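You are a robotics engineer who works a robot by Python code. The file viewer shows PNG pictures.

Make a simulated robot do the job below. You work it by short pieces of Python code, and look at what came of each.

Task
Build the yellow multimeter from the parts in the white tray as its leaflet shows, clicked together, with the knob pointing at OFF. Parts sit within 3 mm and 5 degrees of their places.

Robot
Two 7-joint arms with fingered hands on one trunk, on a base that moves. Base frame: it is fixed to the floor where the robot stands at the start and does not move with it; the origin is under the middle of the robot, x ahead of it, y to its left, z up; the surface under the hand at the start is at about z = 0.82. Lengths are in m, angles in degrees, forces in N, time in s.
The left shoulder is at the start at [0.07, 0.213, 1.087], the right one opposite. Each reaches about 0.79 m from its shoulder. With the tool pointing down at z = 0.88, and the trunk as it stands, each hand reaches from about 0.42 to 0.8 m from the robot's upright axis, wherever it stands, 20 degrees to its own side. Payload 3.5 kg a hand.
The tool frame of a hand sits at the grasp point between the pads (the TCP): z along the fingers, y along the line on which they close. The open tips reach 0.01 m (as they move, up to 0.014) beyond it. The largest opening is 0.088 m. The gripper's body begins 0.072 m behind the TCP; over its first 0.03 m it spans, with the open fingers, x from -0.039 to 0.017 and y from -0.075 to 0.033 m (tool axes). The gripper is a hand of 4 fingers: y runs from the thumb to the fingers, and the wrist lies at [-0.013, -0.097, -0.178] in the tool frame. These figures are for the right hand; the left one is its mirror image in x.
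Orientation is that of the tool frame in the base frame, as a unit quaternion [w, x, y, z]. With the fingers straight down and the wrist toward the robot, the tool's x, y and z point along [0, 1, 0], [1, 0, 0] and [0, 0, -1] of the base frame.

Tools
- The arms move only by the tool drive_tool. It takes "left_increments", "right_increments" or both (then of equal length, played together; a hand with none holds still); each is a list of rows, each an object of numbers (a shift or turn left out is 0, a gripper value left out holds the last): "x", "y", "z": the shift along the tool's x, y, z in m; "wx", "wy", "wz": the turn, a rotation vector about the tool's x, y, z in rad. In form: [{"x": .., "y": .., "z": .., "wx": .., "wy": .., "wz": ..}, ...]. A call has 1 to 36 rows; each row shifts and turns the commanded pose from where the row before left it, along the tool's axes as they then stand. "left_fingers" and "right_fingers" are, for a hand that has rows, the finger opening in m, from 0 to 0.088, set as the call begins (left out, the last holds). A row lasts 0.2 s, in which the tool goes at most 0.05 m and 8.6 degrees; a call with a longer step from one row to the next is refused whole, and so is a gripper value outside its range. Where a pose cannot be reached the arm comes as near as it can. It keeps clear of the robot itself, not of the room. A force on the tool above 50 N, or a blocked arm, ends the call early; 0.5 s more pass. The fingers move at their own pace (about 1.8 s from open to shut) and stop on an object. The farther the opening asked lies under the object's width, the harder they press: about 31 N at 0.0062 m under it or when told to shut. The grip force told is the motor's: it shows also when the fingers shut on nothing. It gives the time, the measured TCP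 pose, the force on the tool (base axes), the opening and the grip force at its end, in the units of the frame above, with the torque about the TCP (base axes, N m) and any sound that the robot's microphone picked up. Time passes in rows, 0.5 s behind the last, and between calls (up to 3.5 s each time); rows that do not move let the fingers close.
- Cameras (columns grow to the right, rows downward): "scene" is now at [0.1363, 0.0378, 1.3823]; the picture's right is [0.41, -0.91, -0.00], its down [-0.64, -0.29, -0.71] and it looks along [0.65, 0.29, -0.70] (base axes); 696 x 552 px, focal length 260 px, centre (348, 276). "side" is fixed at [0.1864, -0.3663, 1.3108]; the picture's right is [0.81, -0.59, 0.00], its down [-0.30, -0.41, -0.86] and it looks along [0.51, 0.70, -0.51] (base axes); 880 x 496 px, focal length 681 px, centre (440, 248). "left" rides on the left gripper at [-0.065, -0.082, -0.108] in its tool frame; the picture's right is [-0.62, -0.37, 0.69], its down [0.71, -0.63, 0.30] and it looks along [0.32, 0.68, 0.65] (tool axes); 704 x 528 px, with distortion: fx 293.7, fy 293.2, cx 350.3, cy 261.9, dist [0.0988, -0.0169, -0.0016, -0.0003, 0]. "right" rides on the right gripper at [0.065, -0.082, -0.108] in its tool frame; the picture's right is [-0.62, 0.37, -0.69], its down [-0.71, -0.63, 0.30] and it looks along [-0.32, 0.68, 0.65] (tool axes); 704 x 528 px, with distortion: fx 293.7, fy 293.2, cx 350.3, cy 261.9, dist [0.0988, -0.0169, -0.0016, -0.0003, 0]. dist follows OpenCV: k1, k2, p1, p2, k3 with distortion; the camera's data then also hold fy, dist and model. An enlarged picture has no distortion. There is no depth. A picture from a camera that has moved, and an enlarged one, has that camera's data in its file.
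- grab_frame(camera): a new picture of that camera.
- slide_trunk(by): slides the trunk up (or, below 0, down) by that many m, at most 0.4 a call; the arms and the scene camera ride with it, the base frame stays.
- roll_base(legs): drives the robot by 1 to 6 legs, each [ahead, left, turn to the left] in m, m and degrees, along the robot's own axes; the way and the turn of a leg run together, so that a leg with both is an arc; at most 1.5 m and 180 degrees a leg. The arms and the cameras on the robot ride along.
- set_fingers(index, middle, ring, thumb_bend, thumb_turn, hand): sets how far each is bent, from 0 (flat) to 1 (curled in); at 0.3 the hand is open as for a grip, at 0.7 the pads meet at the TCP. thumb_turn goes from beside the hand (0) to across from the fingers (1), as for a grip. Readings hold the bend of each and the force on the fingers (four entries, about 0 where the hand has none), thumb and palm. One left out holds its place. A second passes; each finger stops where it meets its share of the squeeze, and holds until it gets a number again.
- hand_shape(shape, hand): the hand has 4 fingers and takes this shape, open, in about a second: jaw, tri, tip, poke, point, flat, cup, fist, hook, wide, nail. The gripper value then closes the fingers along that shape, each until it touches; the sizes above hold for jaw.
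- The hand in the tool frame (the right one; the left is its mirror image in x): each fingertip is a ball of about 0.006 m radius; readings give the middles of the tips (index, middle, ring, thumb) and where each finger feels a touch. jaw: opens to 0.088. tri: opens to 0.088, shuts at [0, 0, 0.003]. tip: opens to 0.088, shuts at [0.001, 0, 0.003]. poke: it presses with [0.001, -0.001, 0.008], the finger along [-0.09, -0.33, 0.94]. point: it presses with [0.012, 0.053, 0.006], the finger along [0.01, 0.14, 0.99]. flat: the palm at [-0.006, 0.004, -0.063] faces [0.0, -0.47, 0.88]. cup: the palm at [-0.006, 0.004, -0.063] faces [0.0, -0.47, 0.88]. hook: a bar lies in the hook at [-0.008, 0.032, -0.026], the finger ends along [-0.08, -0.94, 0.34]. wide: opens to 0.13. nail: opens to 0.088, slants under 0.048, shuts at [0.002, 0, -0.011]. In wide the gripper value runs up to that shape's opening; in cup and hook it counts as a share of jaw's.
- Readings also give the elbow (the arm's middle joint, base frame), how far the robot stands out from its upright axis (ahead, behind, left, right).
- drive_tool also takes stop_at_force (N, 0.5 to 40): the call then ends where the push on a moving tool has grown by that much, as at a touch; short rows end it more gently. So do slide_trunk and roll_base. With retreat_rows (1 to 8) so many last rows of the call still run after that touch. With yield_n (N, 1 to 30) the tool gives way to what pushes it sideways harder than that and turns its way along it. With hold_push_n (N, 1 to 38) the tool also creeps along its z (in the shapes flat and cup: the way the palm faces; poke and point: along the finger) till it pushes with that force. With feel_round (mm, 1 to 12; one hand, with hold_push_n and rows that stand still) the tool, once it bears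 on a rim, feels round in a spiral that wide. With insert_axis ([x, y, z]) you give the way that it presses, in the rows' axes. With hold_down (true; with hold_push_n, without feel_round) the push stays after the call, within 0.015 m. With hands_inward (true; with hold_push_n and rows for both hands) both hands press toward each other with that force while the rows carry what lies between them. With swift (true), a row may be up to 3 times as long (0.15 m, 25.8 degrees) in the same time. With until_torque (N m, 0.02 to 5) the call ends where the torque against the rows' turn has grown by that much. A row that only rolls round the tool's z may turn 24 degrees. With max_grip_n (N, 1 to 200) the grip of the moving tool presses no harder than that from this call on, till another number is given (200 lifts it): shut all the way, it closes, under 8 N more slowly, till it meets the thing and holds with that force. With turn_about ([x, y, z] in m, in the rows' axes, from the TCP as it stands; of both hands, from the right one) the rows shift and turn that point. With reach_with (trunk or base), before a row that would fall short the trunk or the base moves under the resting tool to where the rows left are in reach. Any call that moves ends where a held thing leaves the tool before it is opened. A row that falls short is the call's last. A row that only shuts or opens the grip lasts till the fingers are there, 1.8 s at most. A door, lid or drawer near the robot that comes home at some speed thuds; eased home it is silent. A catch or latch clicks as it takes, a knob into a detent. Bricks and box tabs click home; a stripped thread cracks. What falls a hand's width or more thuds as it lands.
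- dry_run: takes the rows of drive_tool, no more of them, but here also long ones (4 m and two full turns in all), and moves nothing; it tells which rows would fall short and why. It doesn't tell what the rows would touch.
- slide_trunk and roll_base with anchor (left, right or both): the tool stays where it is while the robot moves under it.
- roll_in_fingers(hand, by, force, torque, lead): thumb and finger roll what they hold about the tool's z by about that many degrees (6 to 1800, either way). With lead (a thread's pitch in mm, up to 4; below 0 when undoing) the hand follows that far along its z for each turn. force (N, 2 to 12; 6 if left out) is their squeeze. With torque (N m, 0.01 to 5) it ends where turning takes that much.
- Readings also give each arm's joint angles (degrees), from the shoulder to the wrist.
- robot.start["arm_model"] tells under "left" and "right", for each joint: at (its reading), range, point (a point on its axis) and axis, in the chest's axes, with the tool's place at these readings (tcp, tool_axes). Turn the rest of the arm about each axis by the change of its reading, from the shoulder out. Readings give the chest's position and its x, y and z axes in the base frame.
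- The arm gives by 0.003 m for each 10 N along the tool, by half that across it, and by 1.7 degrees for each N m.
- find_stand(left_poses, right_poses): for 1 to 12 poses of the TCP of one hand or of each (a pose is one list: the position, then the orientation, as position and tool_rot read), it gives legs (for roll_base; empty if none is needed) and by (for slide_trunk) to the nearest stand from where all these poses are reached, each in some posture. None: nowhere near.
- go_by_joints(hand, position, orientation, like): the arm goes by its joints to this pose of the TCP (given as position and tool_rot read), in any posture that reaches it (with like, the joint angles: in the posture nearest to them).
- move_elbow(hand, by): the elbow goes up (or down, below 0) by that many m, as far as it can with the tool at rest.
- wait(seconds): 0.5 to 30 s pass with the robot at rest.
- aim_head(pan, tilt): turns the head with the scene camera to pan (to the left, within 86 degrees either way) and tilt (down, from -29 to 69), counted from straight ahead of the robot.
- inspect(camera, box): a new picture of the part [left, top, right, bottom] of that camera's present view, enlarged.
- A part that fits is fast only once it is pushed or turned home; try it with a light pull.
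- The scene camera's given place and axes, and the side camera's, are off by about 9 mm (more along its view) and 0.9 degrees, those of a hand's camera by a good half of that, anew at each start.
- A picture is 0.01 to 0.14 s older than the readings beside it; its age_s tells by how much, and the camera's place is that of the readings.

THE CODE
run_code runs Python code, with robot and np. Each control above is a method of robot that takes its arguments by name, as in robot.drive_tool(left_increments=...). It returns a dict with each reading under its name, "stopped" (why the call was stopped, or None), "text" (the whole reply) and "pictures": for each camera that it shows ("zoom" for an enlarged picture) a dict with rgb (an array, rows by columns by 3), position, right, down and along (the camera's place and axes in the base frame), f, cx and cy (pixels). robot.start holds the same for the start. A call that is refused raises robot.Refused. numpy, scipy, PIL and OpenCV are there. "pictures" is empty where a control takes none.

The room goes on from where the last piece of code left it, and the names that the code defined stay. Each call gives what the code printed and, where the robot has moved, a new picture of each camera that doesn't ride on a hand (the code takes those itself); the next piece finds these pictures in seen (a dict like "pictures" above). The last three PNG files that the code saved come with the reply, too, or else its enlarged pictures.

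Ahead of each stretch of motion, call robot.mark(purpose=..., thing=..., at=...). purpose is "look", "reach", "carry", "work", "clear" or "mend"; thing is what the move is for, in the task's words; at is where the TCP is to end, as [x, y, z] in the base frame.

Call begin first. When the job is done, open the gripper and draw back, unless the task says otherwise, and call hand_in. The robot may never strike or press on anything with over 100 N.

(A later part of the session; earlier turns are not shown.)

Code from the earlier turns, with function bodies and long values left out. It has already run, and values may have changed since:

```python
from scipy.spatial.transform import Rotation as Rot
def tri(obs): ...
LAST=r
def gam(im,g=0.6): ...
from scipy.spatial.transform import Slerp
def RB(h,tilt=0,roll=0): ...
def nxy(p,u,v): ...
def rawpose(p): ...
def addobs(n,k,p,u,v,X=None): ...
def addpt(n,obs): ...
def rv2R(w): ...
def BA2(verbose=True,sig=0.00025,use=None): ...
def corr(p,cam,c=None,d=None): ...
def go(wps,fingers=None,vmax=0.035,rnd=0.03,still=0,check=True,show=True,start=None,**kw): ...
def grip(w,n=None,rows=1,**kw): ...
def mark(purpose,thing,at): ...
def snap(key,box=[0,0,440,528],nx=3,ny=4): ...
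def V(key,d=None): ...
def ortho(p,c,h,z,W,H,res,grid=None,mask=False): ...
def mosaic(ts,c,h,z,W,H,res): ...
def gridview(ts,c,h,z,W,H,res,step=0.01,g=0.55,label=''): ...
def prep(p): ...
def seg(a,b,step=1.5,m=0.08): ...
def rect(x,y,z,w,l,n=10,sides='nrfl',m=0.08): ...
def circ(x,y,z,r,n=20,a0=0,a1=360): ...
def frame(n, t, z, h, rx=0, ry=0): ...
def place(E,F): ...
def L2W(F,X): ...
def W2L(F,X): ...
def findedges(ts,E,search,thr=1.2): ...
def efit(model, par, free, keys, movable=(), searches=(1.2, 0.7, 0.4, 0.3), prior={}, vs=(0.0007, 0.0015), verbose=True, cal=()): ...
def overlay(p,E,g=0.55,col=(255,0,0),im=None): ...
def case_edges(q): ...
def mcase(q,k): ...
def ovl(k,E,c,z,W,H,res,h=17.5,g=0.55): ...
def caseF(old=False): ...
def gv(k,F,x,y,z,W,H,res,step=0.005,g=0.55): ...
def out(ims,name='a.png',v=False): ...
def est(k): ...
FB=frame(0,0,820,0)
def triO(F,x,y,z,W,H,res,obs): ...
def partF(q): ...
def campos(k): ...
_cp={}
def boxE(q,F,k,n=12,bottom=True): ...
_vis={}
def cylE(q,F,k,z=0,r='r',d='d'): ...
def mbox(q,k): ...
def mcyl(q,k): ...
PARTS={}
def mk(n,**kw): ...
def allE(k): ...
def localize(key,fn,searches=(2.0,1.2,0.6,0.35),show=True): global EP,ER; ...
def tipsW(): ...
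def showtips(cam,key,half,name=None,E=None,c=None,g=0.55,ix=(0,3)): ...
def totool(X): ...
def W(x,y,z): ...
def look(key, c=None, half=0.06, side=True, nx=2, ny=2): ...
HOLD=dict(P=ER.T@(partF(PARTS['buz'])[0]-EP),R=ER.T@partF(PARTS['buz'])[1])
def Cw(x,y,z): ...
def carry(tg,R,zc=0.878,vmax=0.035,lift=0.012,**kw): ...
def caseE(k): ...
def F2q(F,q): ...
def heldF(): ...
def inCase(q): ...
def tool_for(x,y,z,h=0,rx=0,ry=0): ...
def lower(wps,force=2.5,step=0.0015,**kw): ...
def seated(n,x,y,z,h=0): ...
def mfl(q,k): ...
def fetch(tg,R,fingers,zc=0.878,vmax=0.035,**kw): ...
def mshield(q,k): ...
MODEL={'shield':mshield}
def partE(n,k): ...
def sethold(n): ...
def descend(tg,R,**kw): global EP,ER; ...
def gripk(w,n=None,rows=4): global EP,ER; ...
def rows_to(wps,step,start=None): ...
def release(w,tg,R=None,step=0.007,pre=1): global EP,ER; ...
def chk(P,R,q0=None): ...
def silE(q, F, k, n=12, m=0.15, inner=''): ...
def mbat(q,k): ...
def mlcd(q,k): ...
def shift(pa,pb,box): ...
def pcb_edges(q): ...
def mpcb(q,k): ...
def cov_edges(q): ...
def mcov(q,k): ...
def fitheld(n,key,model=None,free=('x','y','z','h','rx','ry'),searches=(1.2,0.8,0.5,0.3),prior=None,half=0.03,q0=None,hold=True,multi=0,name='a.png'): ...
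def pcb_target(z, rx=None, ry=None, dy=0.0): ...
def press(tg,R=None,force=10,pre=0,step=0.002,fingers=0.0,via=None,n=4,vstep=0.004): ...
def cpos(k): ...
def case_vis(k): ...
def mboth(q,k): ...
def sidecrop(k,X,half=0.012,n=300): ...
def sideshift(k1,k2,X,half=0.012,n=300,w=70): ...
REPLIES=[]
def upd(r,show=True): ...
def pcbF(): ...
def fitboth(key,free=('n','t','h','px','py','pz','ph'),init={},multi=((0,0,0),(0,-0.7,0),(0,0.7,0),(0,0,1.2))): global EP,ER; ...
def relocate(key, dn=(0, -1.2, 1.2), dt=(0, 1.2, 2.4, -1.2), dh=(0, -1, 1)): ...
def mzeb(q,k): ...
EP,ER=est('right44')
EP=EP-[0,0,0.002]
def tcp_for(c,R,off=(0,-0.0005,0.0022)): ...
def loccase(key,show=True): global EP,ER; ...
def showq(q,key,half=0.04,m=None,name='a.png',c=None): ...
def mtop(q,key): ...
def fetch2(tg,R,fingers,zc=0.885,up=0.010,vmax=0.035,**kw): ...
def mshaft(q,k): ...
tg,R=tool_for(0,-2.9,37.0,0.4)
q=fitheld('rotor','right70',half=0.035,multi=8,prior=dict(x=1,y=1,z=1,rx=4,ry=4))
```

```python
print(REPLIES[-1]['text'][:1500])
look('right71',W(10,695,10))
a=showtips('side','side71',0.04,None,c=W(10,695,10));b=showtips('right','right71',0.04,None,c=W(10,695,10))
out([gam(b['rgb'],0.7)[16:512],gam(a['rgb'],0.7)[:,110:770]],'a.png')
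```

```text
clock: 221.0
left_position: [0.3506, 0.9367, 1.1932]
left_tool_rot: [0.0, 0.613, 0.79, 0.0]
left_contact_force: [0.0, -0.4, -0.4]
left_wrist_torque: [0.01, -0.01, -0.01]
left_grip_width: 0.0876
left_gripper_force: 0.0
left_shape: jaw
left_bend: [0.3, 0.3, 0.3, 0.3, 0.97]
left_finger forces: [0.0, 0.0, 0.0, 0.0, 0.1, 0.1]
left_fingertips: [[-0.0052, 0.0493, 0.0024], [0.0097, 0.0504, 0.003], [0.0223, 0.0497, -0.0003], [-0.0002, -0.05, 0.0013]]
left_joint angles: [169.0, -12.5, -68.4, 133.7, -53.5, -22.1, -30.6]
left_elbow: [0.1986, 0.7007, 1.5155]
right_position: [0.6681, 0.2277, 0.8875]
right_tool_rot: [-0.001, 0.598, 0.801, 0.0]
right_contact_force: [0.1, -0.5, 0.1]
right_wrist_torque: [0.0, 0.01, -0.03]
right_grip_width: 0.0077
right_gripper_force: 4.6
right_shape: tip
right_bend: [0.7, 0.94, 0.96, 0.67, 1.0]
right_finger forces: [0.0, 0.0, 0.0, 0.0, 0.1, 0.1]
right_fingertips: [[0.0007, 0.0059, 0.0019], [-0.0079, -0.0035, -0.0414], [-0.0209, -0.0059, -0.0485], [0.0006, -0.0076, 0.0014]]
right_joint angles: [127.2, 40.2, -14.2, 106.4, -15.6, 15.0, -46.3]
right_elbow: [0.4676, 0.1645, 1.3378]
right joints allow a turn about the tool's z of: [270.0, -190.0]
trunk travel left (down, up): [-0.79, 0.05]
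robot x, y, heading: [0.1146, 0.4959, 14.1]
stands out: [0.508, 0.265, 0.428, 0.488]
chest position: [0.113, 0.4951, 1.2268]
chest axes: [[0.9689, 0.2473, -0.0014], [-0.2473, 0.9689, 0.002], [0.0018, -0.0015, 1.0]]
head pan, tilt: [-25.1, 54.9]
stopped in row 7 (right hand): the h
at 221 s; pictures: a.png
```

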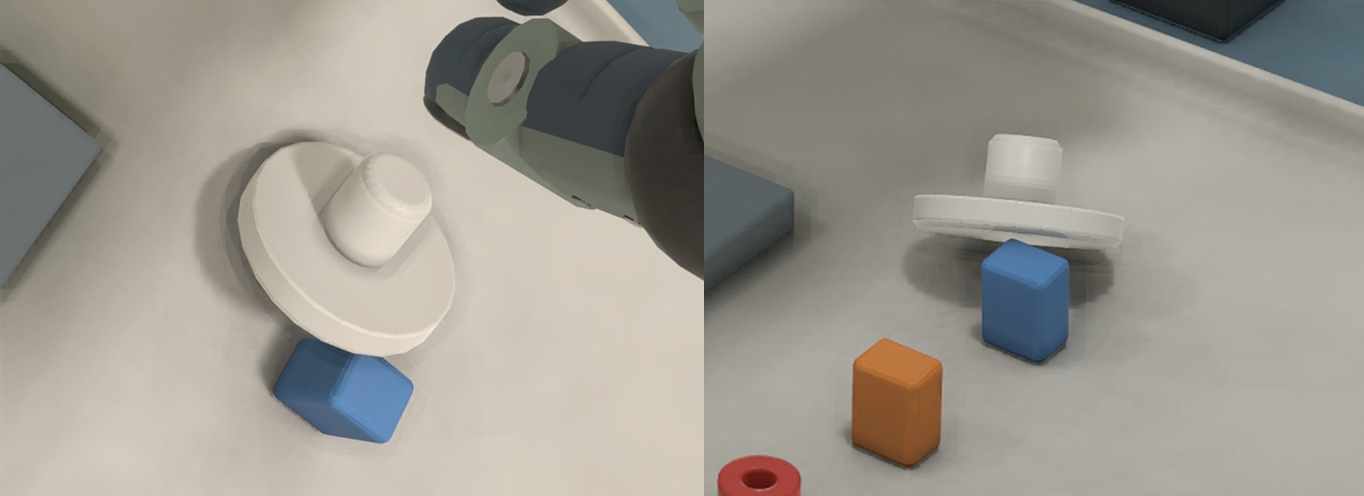

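```python
mark("mend","rotor",EP)
upd(robot.wait(seconds=0.5))
look('right72',W(10,695,10))
localize('right72',lambda k: np.vstack([partE(n,k) for n in ['bblue','borange','jred','cov']]))
a=showtips('side','side72',0.035,None,c=W(10,695,10));b=showtips('right','right72',0.035,None,c=W(10,695,10))
out([overlay(b,partE('bblue','right72'))[16:512],overlay(a,partE('bblue','side72'))[:,110:770]],'a.png')
```

```text
t 221.5 stop: None | B [0.7049 0.0162 0.8874] read-cam [0.  0.  0.9] h -1.09 tilt 0.07 0.06 F [-0.3, -0.1, 0.3] T [0.02, 0.01, 0.02] w 0.0078 gf 2.5 ff [0.0, 0.0, 0.0, 0.1, 0.1, 0.0]

   right72 inl 157/400 med 0.043 (array([0.8, 1. , 0.6]), array([-0.02,  0.07,  0.14]))
tool [-17.05 706.06  67.9 ] h -0.95 tilt 0.14 0.06 vs read [ 0.8  1.2 -0.4]
at 222 s; pictures: scene, side, a.png
```

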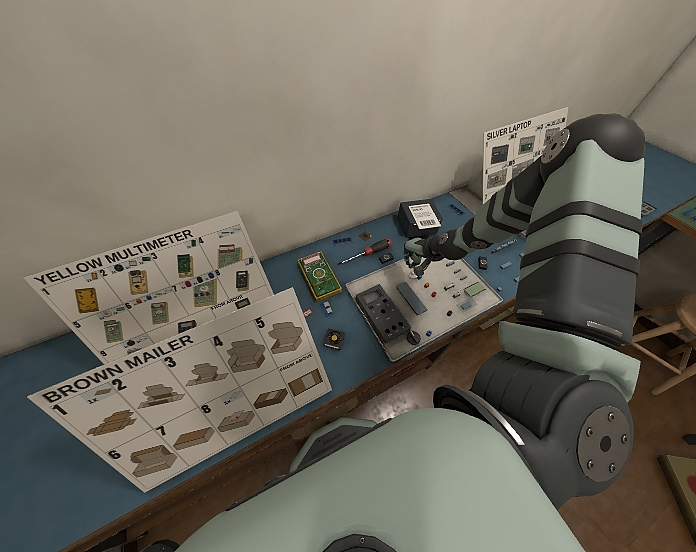

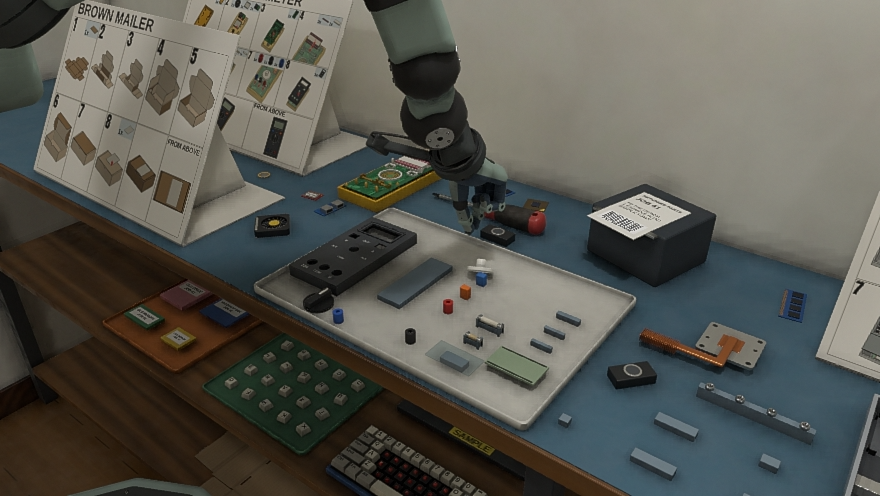

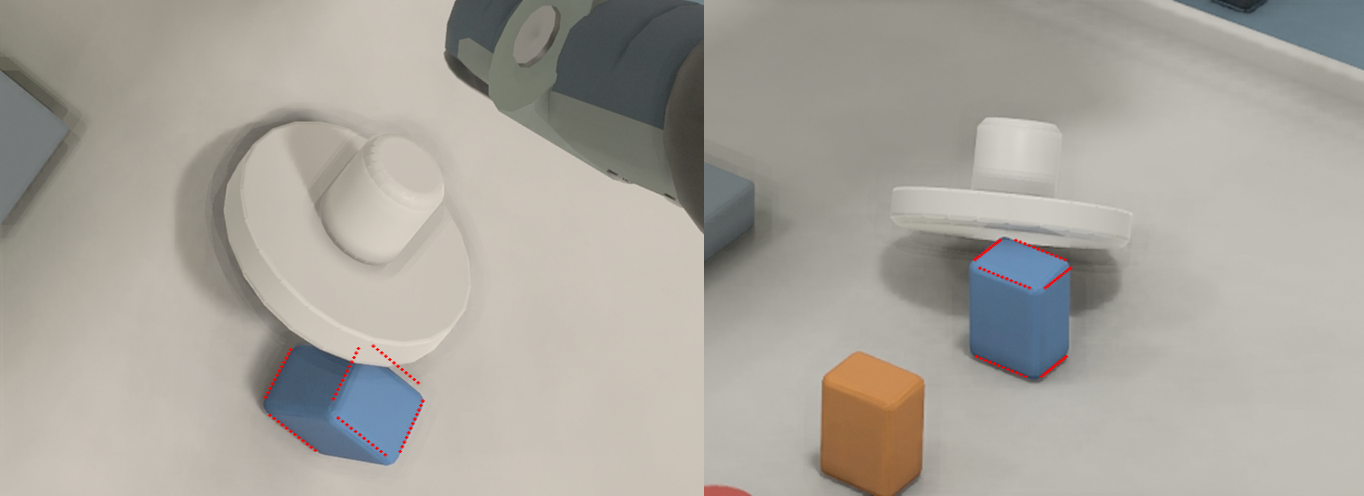

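```python
Xt,e=tri([(b,404,170+16),(a,1020-704+110,121)]);Xc,e2=tri([(b,367,222+16),(a,1013-704+110,205)])
print(W2L(FB,Xt),e,W2L(FB,Xc),e2)
RS=dict(H=11.54,rt=5.02,ch=1.21,rs=6.01)
def mrot(q,k):
    F=partF(q);E=[cylE(q,F,k),circ(0,0,RS['H'],RS['rt'],14)]
    c=W2L(F,_cp[k]);an=np.arctan2(c[1],c[0]);return place(np.vstack(E),F)
ax=W2L(FB,Xt)-W2L(FB,Xc);ax/=np.linalg.norm(ax);print(ax)
```

```text
[  2.2817 700.7951  26.1425] [0.0004, 0.0004] [  5.6482 695.9664  16.5761] [0.0006, 0.0006]
[-0.2997  0.4299  0.8517]
at 222 s; pictures: none, as the robot has not moved
```

```python
def mrot(q,k):
    F=partF(q)
    if k not in _cp: _cp[k]=V(k)[0]['position']
    key=(k,'rot2')
    if key not in _vis: c=W2L(F,_cp[k]);_vis[key]=np.degrees(np.arctan2(c[1],c[0]))
    a=_vis[key];E=[circ(0,0,0,q['r'],24,a-125,a+135),circ(0,0,-q['d'],q['r'],14,a-75,a+85),circ(0,0,RS['H'],RS['rt']+0.2,14)]
    for s in (-88,88):
        an=np.radians(a+s);E.append(np.array([[6*np.cos(an),6*np.sin(an),z,0,0,1] for z in np.linspace(2,9.5,6)]))
    return place(np.vstack(E),F)
q0=dict(PARTS['rotor']);q0.update(x=5.6,y=696,z=16.6,h=0,rx=-28,ry=-18)
q=fitheld('rotor','right72',model=mrot,half=0.03,multi=16,hold=False,q0=q0,prior=dict(x=1,y=1,z=1,rx=5,ry=5));print(q);print(FB[1].T@partF(q)[1])
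```

```text
pred [ 273.54 -128.91   16.6 ] [ -2.65 -27.49 -19.55]
[67, 67, 67, 66, 66, 66, 66, 66, 65, 65, 65, 65, 65, 60, 46, 33]
x=5.04(0.05) y=695.17(0.06) z=17.06(0.07) rx=-31.82(0.26) ry=-15.96(0.22)
   right72 inl 55/64 med 0.056 
   side72 inl 39/64 med 0.183 
fit  [ 273.02 -129.76   17.06] [ -2.85 -31.35 -17.8 ]
{'id': 'rotor', 'x': 5.0449172671707885, 'y': 695.1716007931429, 'z': 17.064821204310306, 'r': 16.92979602523216, 'd': 3.556202495838708, 'h': 0, 'rx': -31.815822721008878, 'ry': -15.961509382068538}
[[ 0.9624  0.0749 -0.261 ]
 [ 0.0749  0.8507  0.5203]
 [ 0.261  -0.5203  0.8131]]
at 222 s; pictures: a.png
```

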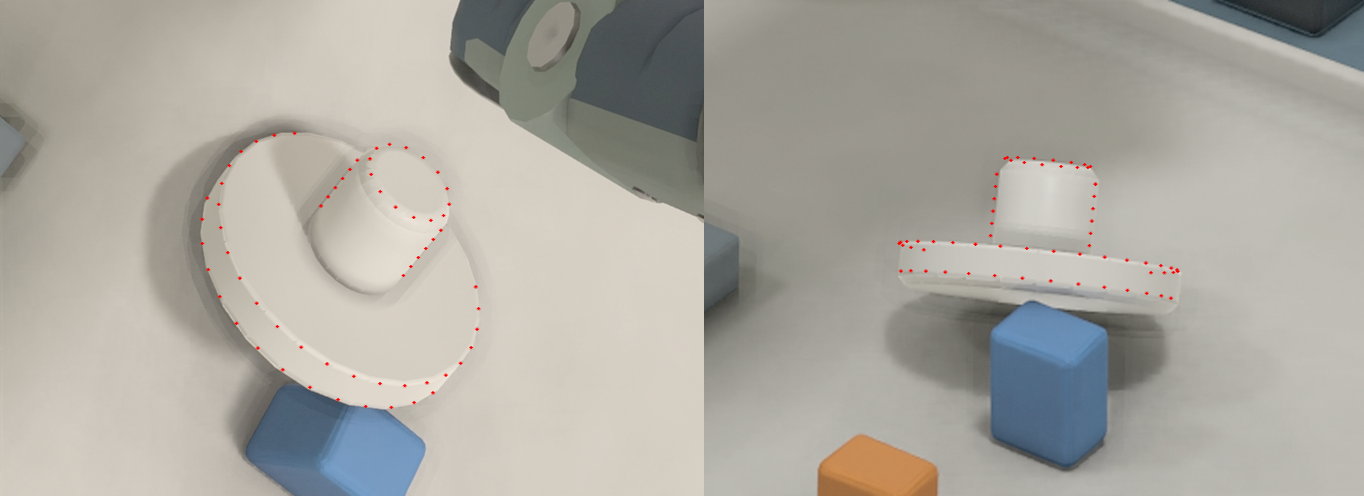

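```python
PARTS['rotor']=dict(q);MODEL['rotor']=mrot
Fr=partF(q);ax=Fr[1][:,2];zt=-ax;yt=np.array([0,0,-1.0])-zt*(-zt[2]);yt/=np.linalg.norm(yt);Rg=np.stack([np.cross(yt,zt),yt,zt],1)
print(FB[1].T@Rg)
Pg=Fr[0]-Rg@np.array([-0.002,0.0005,0.0109])
print(W2L(FB,Pg),chk(Pg,Rg),chk(Pg+ax*0.025,Rg))
mark("mend","rotor",Pg)
P,R=EP,ER
r=upd(robot.hand_shape(shape='tri',hand='right'));EP,ER=P,R;print(r['right_fingertips'])
```

```text
[[-0.8938 -0.3646  0.261 ]
 [-0.4484  0.7268 -0.5203]
 [-0.     -0.5821 -0.8131]]
[  0.5946 699.5821  26.2192] (array([108.,  33.,   8.,  74.,  19., -30., -69.]), np.float64(0.0), array([0.55, 0.05, 1.28]), array([ 0.73, -0.  ,  1.05])) (array([110.,  32.,  10.,  73.,  22., -32., -70.]), np.float64(0.0), array([0.55, 0.06, 1.28]), array([0.74, 0.01, 1.07]))
t 222.4 stop: None | B [0.705  0.016  0.8874] read-cam [-0.   0.   0.9] h -1.10 tilt 0.07 0.07 F [-0.5, 1.4, -0.3] T [-0.02, 0.0, 0.01] w 0.0788 gf 0.1 ff [0.1, 0.1, 0.0, 0.0, 0.1, 0.1]
[[0.0066, 0.0452, 0.0043], [-0.0079, 0.0439, 0.0028], [-0.0212, -0.0056, -0.0466], [0.0003, -0.0487, 0.0025]]
at 223 s; pictures: scene, side
```

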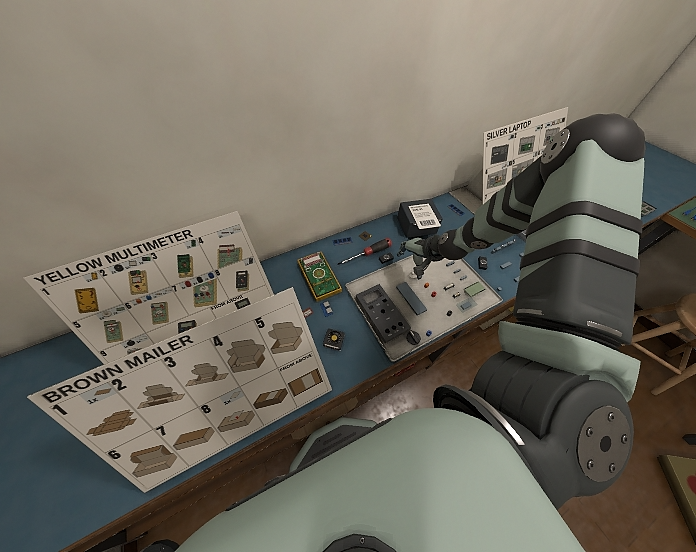

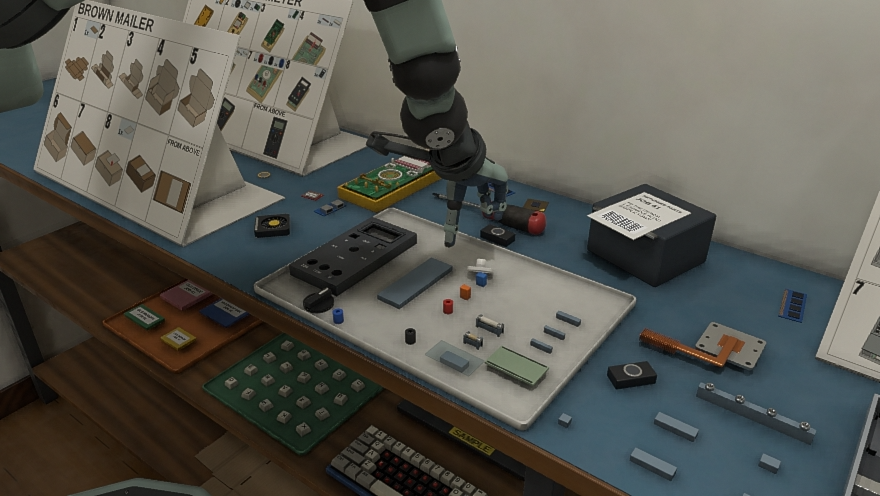

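```python
go([(Pg+ax*0.032,Slerp([0,1],Rot.from_matrix([ER,Rg]))(0.85).as_matrix()),(Pg+ax*0.018,Rg)],fingers=0.022,vmax=0.02,rnd=0.008,still=1)
look('right73',Fr[0])
localize('right73',lambda k: np.vstack([partE(n,k) for n in ['rotor','bblue','borange','jred']]))
print('tips in rotor',[W2L((Fr[0],Rg),t).round(1) for t in tipsW()],LAST['right_fingertips'])
showq(PARTS['rotor'],'right73',0.03)
```

```text
t 227.5 stop: None | B [0.709  0.0026 0.8604] read-cam [-1.7 -0.2  0.6] h 26.41 tilt 35.63 -0.43 F [-0.1, 0.1, -0.1] T [0.04, 0.02, -0.01] w 0.0219 gf 0.0 ff [0.0, 0.0, 0.0, 0.0, 0.0, 0.1]
   > right joints allow a turn about the tool's z of: [120.0, -40.0]

   right73 inl 201/252 med 0.069 (array([-1. ,  0.4,  0.7]), array([-0.  ,  0.01,  0.2 ]))
tool [ -3.4  708.41  41.16] h 26.61 tilt 35.63 -0.42 vs read [0.9 0.8 0.2]
tips in rotor [array([  9.1,  15.8, -24.2]), array([ -5.5,  15.8, -25.7]), array([-18.9,  -7. , -74.7]), array([  1.9, -18.1, -26.4])] [[0.0075, 0.0171, 0.0044], [-0.0071, 0.0171, 0.003], [-0.0208, -0.0057, -0.0459], [0.0003, -0.0168, 0.0023]]
at 228 s; pictures: scene, side, a.png
```

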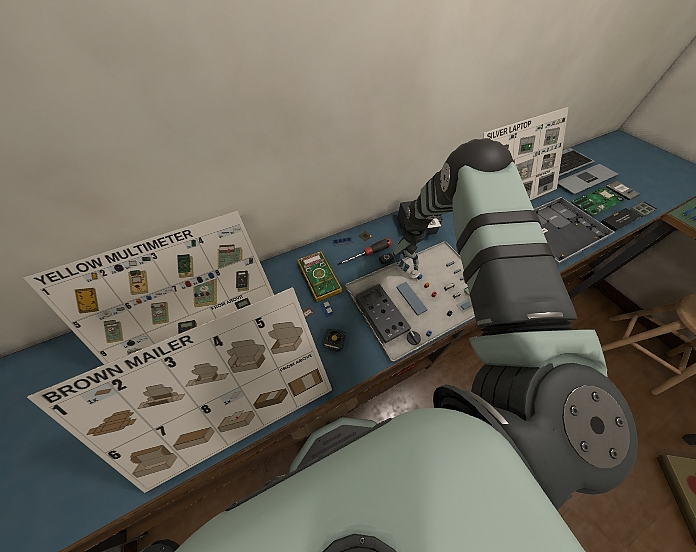

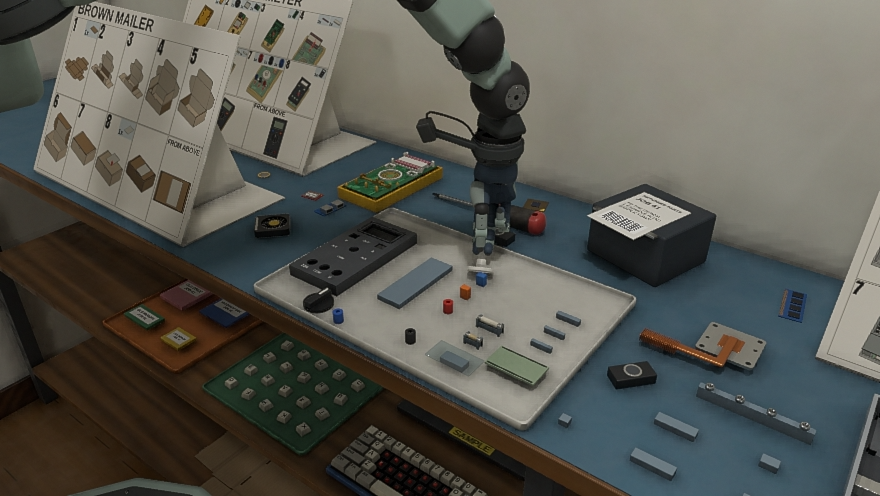

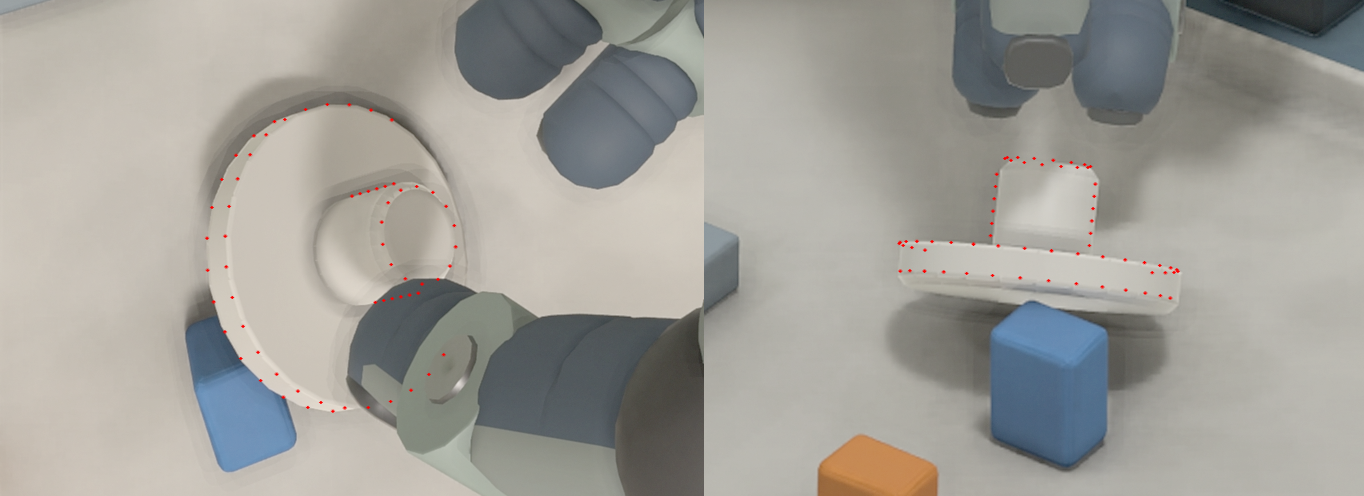

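```python
nt=np.array([-0.09,-0.085,1]);nt/=np.linalg.norm(nt)
Q=Rot.align_vectors([[0,0,1]],[nt])[0].as_matrix()   # turns the tips' plane normal onto z
Rg2=Rg@Q;Pg2=Fr[0]-Rg2@(np.array([0.0002,0.0002,0.0031])+nt*0.0083)
print(W2L(FB,Pg2))
go([(Pg2+ax*0.009,Rg2),(Pg2,Rg2)],vmax=0.006,rnd=0.003,check=False)
look('right74',Fr[0])
localize('right74',lambda k: np.vstack([partE(n,k) for n in ['rotor','bblue','borange','jred']]))
print('tips in rotor',[W2L((Fr[0],Rg),t).round(1) for t in tipsW()],LAST['right_fingertips'])
showq(PARTS['rotor'],'right74',0.03)
```

```text
[  2.6773 700.951   26.5552]
t 228.8 stop: None | B [ 0.7002 -0.0031  0.8456] read-cam [-0.3  0.8  0.2] h 26.61 tilt 30.91 5.28 F [-0.3, 0.4, 1.0] T [-0.03, -0.01, -0.01] w 0.0219 gf 0.1 ff [0.0, 0.1, 0.1, 0.1, 0.0, 0.1]
   > right joints allow a turn about the tool's z of: [120.0, -40.0]

   right74 inl 216/264 med 0.070 (array([0.3, 0.7, 0.6]), array([ 0.04, -0.09,  0.12]))
tool [  2.44 701.02  26.24] h 26.72 tilt 30.82 5.24 vs read [0.9 0.2 0.4]
tips in rotor [array([ 7.6, 17.2, -8.9]), array([-7.1, 17.2, -9. ]), array([-25.2,  -9.4, -54.4]), array([  0.2, -16.7,  -7.5])] [[0.0075, 0.0171, 0.0044], [-0.0071, 0.0171, 0.003], [-0.0208, -0.0057, -0.0459], [0.0003, -0.0168, 0.0023]]
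at 229 s; pictures: scene, side, a.png
```

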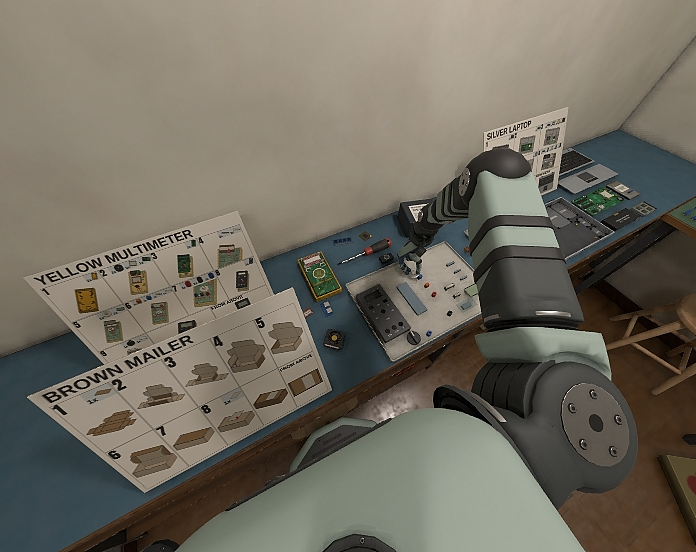

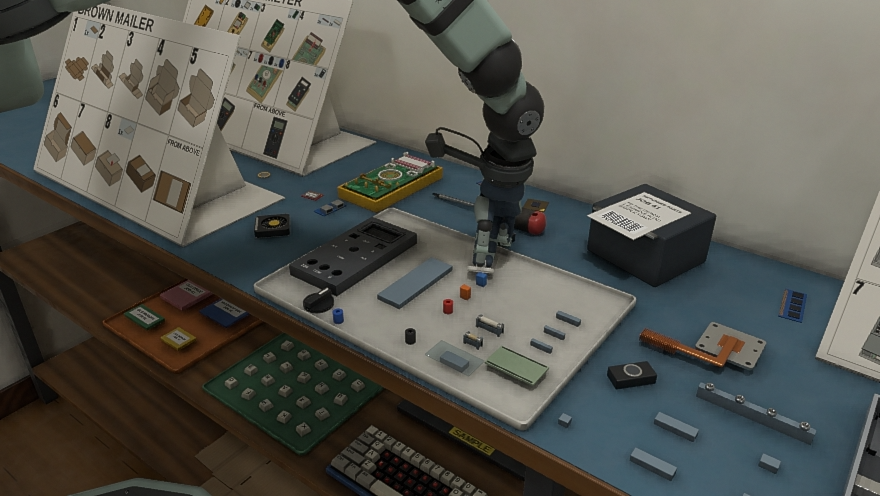

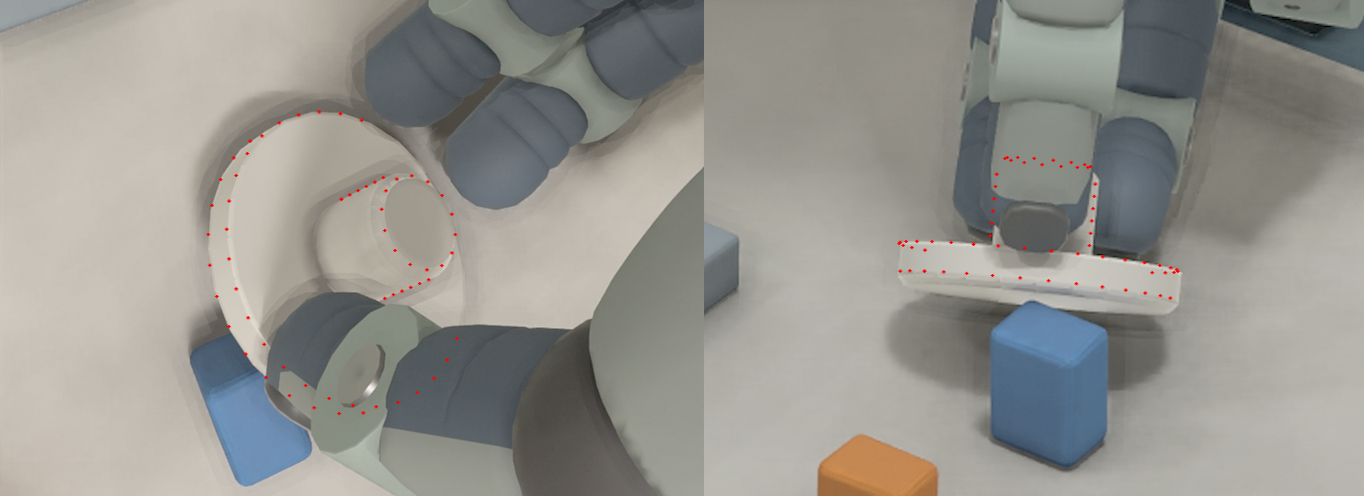

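```python
gripk(0.003,4,rows=6)
look('right75',Fr[0])
localize('right75',lambda k: np.vstack([partE(n,k) for n in ['bblue','borange','jred']]))
sethold('rotor')
q=fitheld('rotor','right75',half=0.03,multi=10,prior=dict(x=1.5,y=1.5,z=1.5,rx=4,ry=4));print(q,HOLD)
F=partF(q);print('tips in rotor',[W2L((F[0],F[1]),t).round(1) for t in tipsW()])
```

```text
t 230.8 stop: None | B [ 0.7    -0.0033  0.8459] read-cam [-0.2  0.8  0.2] h 26.58 tilt 30.89 5.25 F [0.9, -1.0, -0.1] T [0.01, 0.01, -0.02] w 0.007 gf 2.7 ff [0.8, 1.0, 0.1, 0.1, 1.9, 0.0]
   > right joints allow a turn about the tool's z of: [120.0, -40.0]
tips [[0.0072, 0.006, 0.0026], [-0.0068, 0.0093, 0.0027], [-0.0207, -0.0061, -0.0515], [-0.0003, -0.0103, 0.0018]] {'right_touch': [[0.0039, 0.0038, 0.0024], [-0.0053, 0.0047, 0.0029], None, [-0.0003, -0.006, 0.004]]}

   right75 inl 170/200 med 0.049 (array([0.9, 1.1, 1.2]), array([ 0.02, -0.03,  0.02]))
tool [  2.53 701.3   27.08] h 26.60 tilt 30.86 5.24 vs read [1.2 0.4 1. ]
hold [-0.6  -0.53 11.98]
pred [ 273.02 -129.76   17.06] [ -8.34 -30.78 -19.76]
[56, 56, 43, 41, 41, 40, 39, 38, 31, 30]
x=5.64(0.05) y=697.58(0.05) z=17.09(0.08) rx=-27.67(0.31) ry=-15.09(0.28)
   right75 inl 43/64 med 0.073 
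   side75 inl 38/64 med 0.145 
fit  [ 273.53 -127.33   17.09] [ -6.85 -27.32 -16.36]
{'id': 'rotor', 'x': 5.643693162356906, 'y': 697.580186749847, 'z': 17.089099911055015, 'r': 16.92979602523216, 'd': 3.556202495838708, 'h': np.float64(-5.030899395841255), 'rx': -27.670817203758418, 'ry': -15.090682927596825} {'P': array([-0.0021,  0.0011,  0.0108]), 'R': array([[-0.8532, -0.5176,  0.0638],
       [-0.518 ,  0.8553,  0.0109],
       [-0.0602, -0.0237, -0.9979]])}
tips in rotor [array([-10. ,  -0.4,   8.9]), array([0.2, 9.7, 7.9]), array([23.3,  5. , 61. ]), array([  4.9, -10.5,   9. ])]
at 231 s; pictures: scene, side, a.png
```

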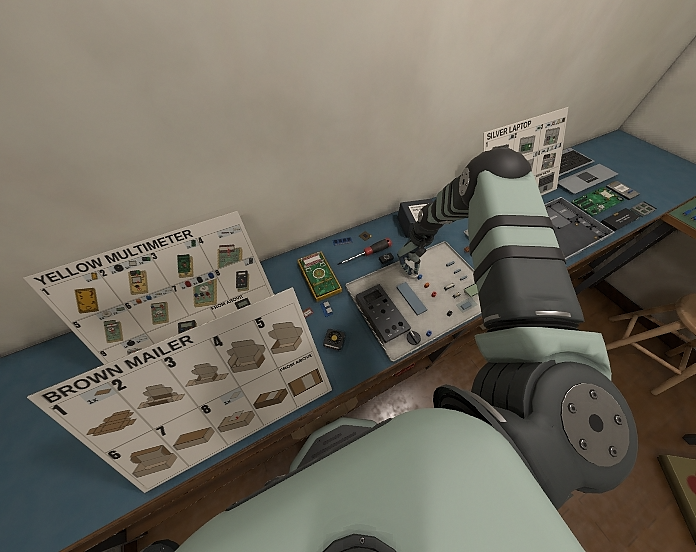

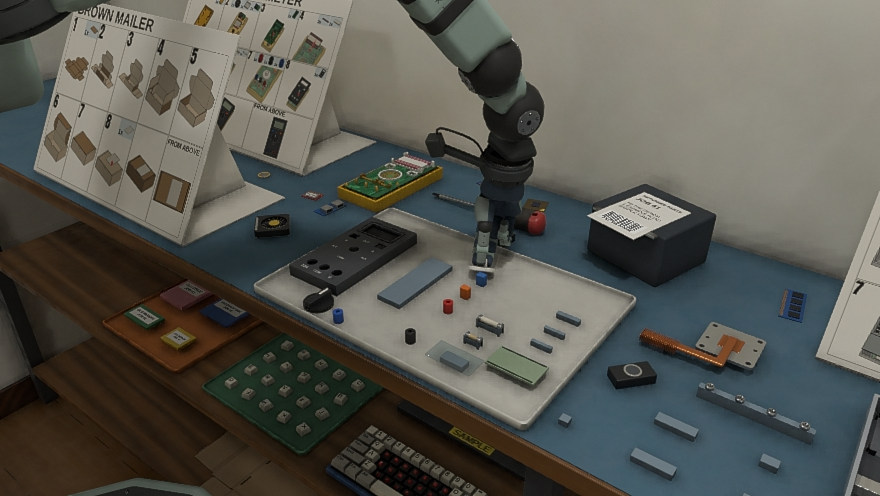

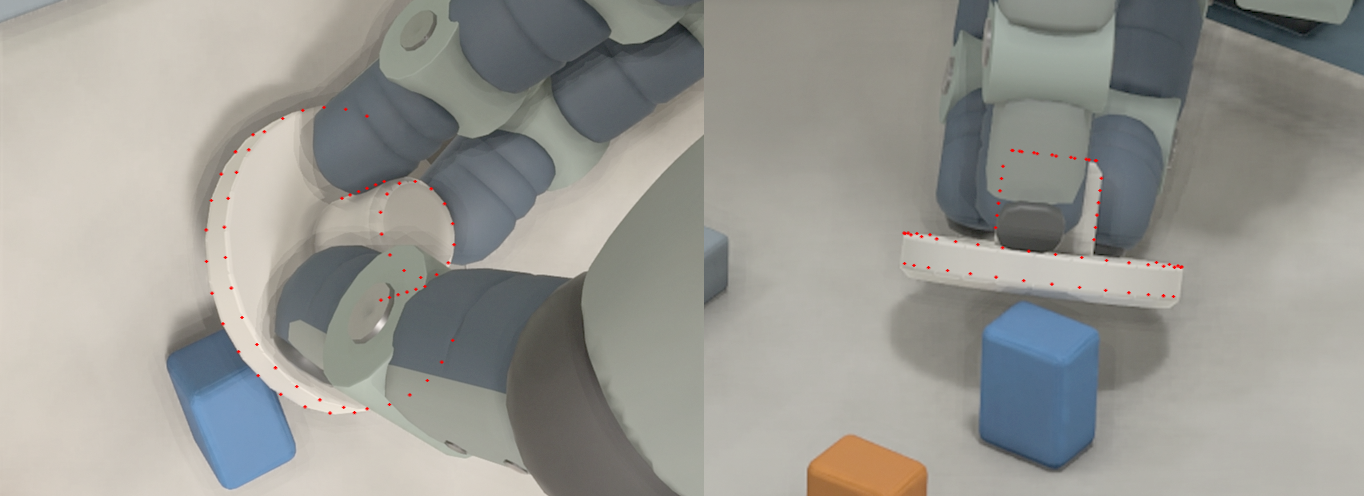

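```python
mark("carry","rotor",Cw(0,-3,38.7))
Rl=FB[1]@Rot.from_euler('z',-5,degrees=True).as_matrix()@HOLD['R'].T
P1=EP+ax*0.010;P2=W(-12,715,46)
go([(P1,Slerp([0,1],Rot.from_matrix([ER,Rl]))(0.2).as_matrix()),(P2,Rl)],vmax=0.012,rnd=0.005)
look('right76',EP)
localize('right76',lambda k: np.vstack([partE(n,k) for n in ['bblue','borange','jred','cov']]))
print(LAST['right_fingertips'],LAST['right_touch'])
q=fitheld('rotor','right76',half=0.03,multi=10,prior=dict(x=1.5,y=1.5,z=1.5,rx=4,ry=4));print(HOLD)
F=partF(q);print('tips in rotor',[W2L((F[0],F[1]),t).round(1) for t in tipsW()])
```

```text
t 232.7 stop: None | B [0.7139 0.011  0.8653] read-cam [-0.2  1.8  0. ] h 26.05 tilt -0.73 3.59 F [-0.7, 0.3, -0.2] T [0.0, 0.0, 0.03] w 0.006 gf 3.1 ff [1.3, 1.2, 0.0, 0.0, 2.4, 0.0]
   > right joints allow a turn about the tool's z of: [170.0, -190.0]

   right76 inl 149/400 med 0.064 (array([ 0.7,  0.4, -0.5]), array([-0.07, -0.07,  0.09]))
tool [-11.19 714.85  44.94] h 26.15 tilt -0.74 3.49 vs read [ 1.  -1.4 -0.4]
[[0.0072, 0.0066, 0.0039], [-0.0068, 0.0093, 0.0027], [-0.0207, -0.0061, -0.0515], [-0.0003, -0.0103, 0.0018]] [[0.0037, 0.0024, 0.0035], [-0.0047, 0.0051, 0.0028], None, [0.0002, -0.0064, 0.0029]]
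pred [ 256.75 -108.95   34.  ] [-2.88  0.19 -0.09]
[64, 63, 63, 63, 62, 59, 58, 57, 42, 41]
x=-10.37(0.05) y=715.60(0.10) z=34.45(0.11) rx=-2.47(0.42) ry=0.79(0.33)
   right76 inl 47/64 med 0.121 
   side76 inl 47/64 med 0.081 
fit  [ 256.85 -109.93   34.45] [-2.86 -2.47  0.79]
{'P': array([-0.0017,  0.0002,  0.0104]), 'R': array([[-0.8539, -0.5197,  0.0267],
       [-0.5184,  0.8541,  0.0425],
       [-0.0449,  0.0225, -0.9987]])}
tips in rotor [array([-10.6,   0.7,   7. ]), array([-0. , 10.3,  7.9]), array([22.3,  3.1, 61.1]), array([ 4.6, -9.9,  8.2])]
at 233 s; pictures: scene, side, a.png
```

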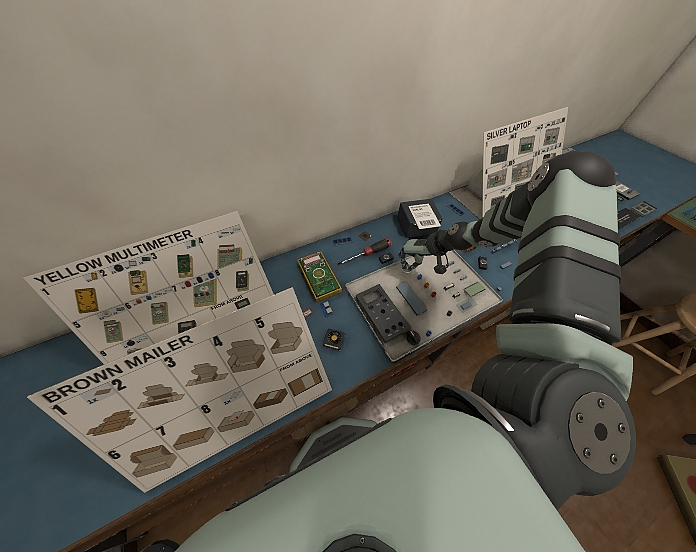

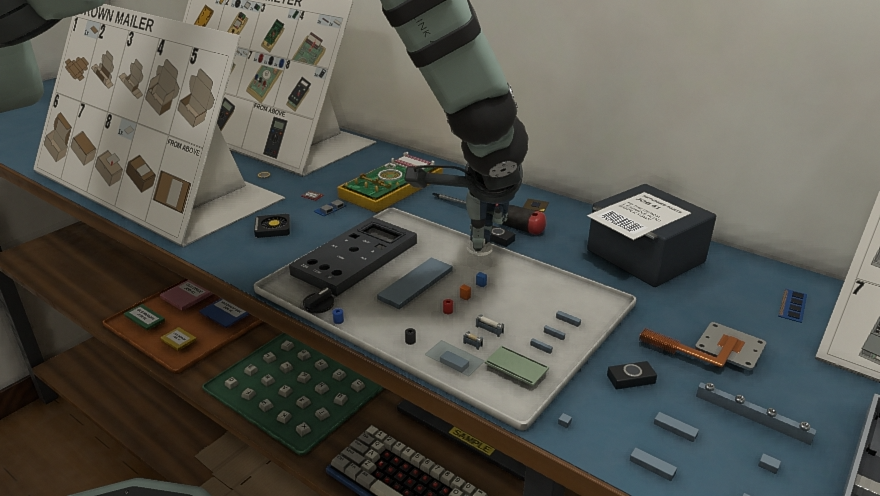

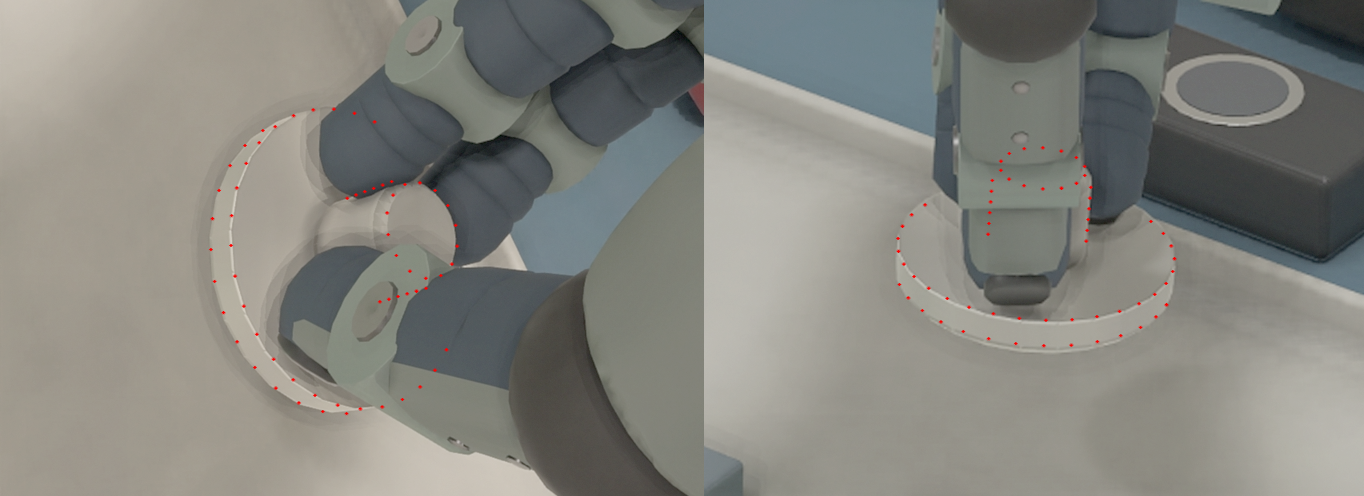

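```python
tg,R=tool_for(0,-2.9,36.0,-4.0)
mark("carry","rotor",tool_for(0,-2.9,27.9,-4)[0])
carry(tg,R,zc=0.880,lift=0.004)
look('right77',Cw(0,-3,28))
loccase('right77')
print(LAST['right_fingertips'])
q=fitheld('rotor','right77',half=0.035,multi=8,prior=dict(x=1,y=1,z=1,rx=4,ry=4));print(HOLD['P'])
```

```text
t 235.2 stop: None | B [0.8306 0.2653 0.8668] read-cam [ 0.2 -0.5 -0.3] h 25.17 tilt -2.28 1.64 F [0.2, 0.3, -0.4] T [-0.02, -0.01, -0.01] w 0.006 gf 3.3 ff [1.3, 1.2, 0.0, 0.1, 2.2, 0.1]
   > right joints allow a turn about the tool's z of: [100.0, -80.0]
score 231 tool in case [-2.72 -4.41 47.27] vs read [-0.   1.   0.8]
[[0.0072, 0.0066, 0.0039], [-0.0068, 0.0093, 0.0027], [-0.0207, -0.0061, -0.0515], [-0.0003, -0.0103, 0.0018]]
pred [-1.74 -3.24 36.83] [-3.9  -0.24  0.02]
[52, 52, 51, 51, 51, 50, 50, 50]
x=-264.66(0.05) y=832.49(0.10) z=36.09(0.09) rx=-1.65(0.40) ry=1.62(0.34)
   right77 inl 49/64 med 0.107 
   side77 inl 34/64 med 0.164 
fit  [-1.71 -2.8  36.09] [-3.88 -1.65  1.62]
[-0.002   0.0005  0.0112]
at 235 s; pictures: scene, side, a.png
```

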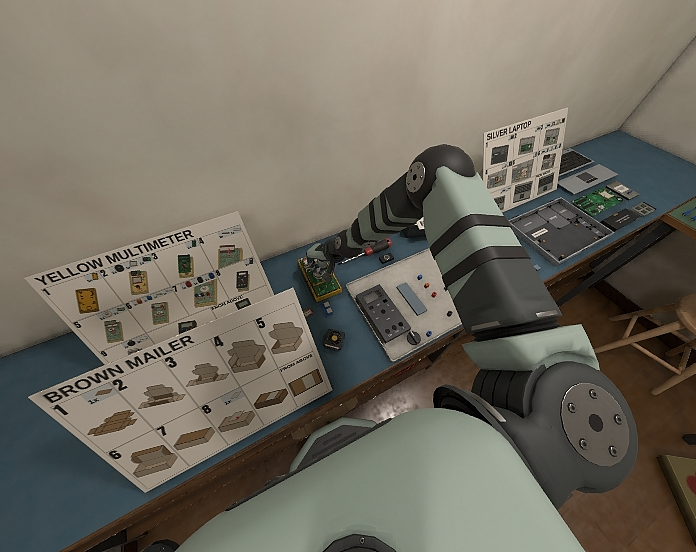

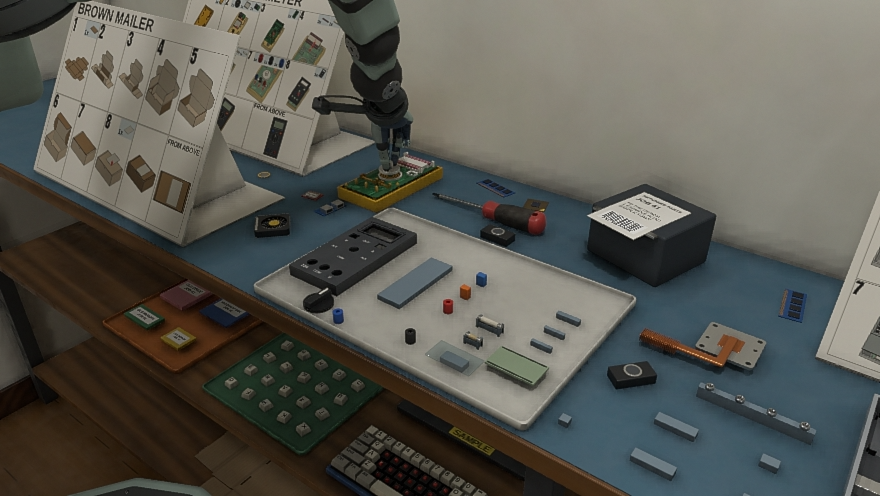

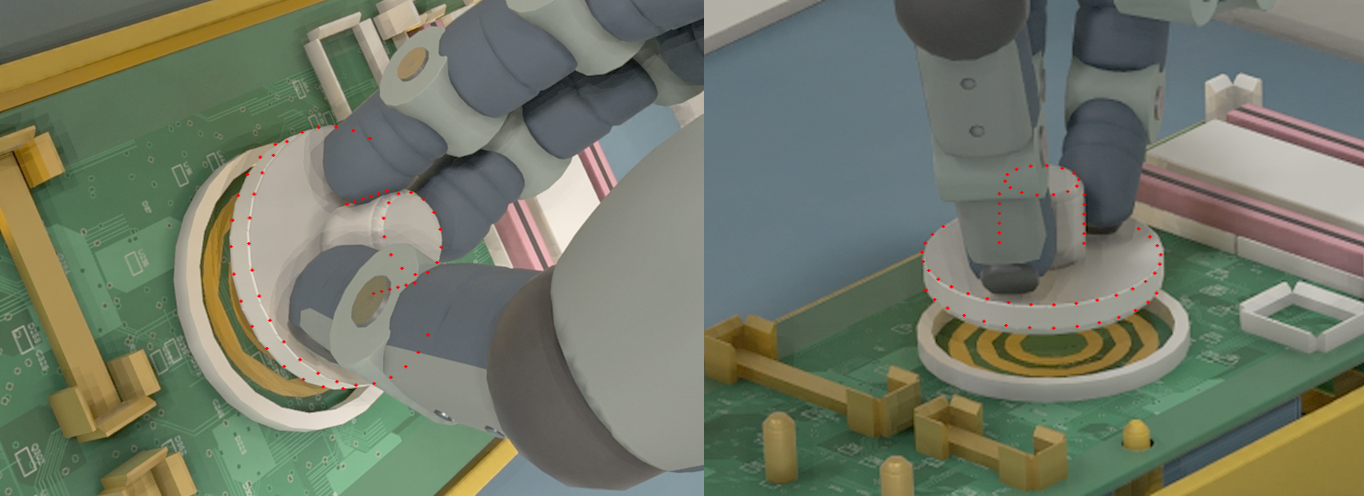

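```python
a=tool_for(-0.4,-2.9,33.0,-4.0,-0.8,0.8);b=tool_for(-0.4,-2.9,26.5,-4.0,-0.8,0.8)
r=lower([a,b],force=2.0,step=0.0015)
look('right78',Cw(0,-3,28))
loccase('right78')
print(LAST['right_fingertips'])
def mrot2(q,k):
    E=mrot(q,k);F=partF(q);z=(E[:,:3]-F[0])@F[1][:,2];return E[z>-0.001]
q=fitheld('rotor','right78',model=mrot2,half=0.035,multi=8,hold=False,prior=dict(x=1,y=1,z=1,rx=4,ry=4));print(HOLD['P'])
```

```text
t 237.7 stop: stopped in row 9 (right hand): the force on the tool changed by as much as was asked; the commanded pose now lies on the row's line, as far along as the tool got | B [0.8294 0.2631 0.8583] read-cam [0.3 1.1 1.5] h 24.76 tilt -2.80 0.71 F [0.6, 0.5, -0.1] T [-0.02, 0.01, 0.04] w 0.0047 gf 3.3 ff [1.3, 2.0, 0.1, 0.0, 2.3, 0.0]
   > right joints allow a turn about the tool's z of: [100.0, -80.0]
   > heard: snap
   > stopped in row 9 (right hand): the force on the tool changed by as much as was asked; the commanded pose now lies on the row's line, as far along as the tool got
score 224 tool in case [-1.09 -4.92 39.27] vs read [ 0.3  0.2 -0.5]
[[0.0074, 0.0061, 0.0045], [-0.0069, 0.009, 0.0052], [-0.0207, -0.0061, -0.0515], [-0.0003, -0.0103, 0.0018]]
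pred [ 0.05 -3.12 28.14] [-4.31 -0.66  1.09]
[51, 50, 47, 44, 44, 44, 44, 42]
x=-263.06(0.05) y=832.43(0.10) z=27.81(0.09) rx=1.14(0.43) ry=1.03(0.36)
   right78 inl 35/50 med 0.064 
   side78 inl 32/50 med 0.092 
fit  [-0.11 -2.8  27.81] [-4.33  1.14  1.03]
[-0.002   0.0005  0.0112]
at 238 s; pictures: scene, side, a.png
```

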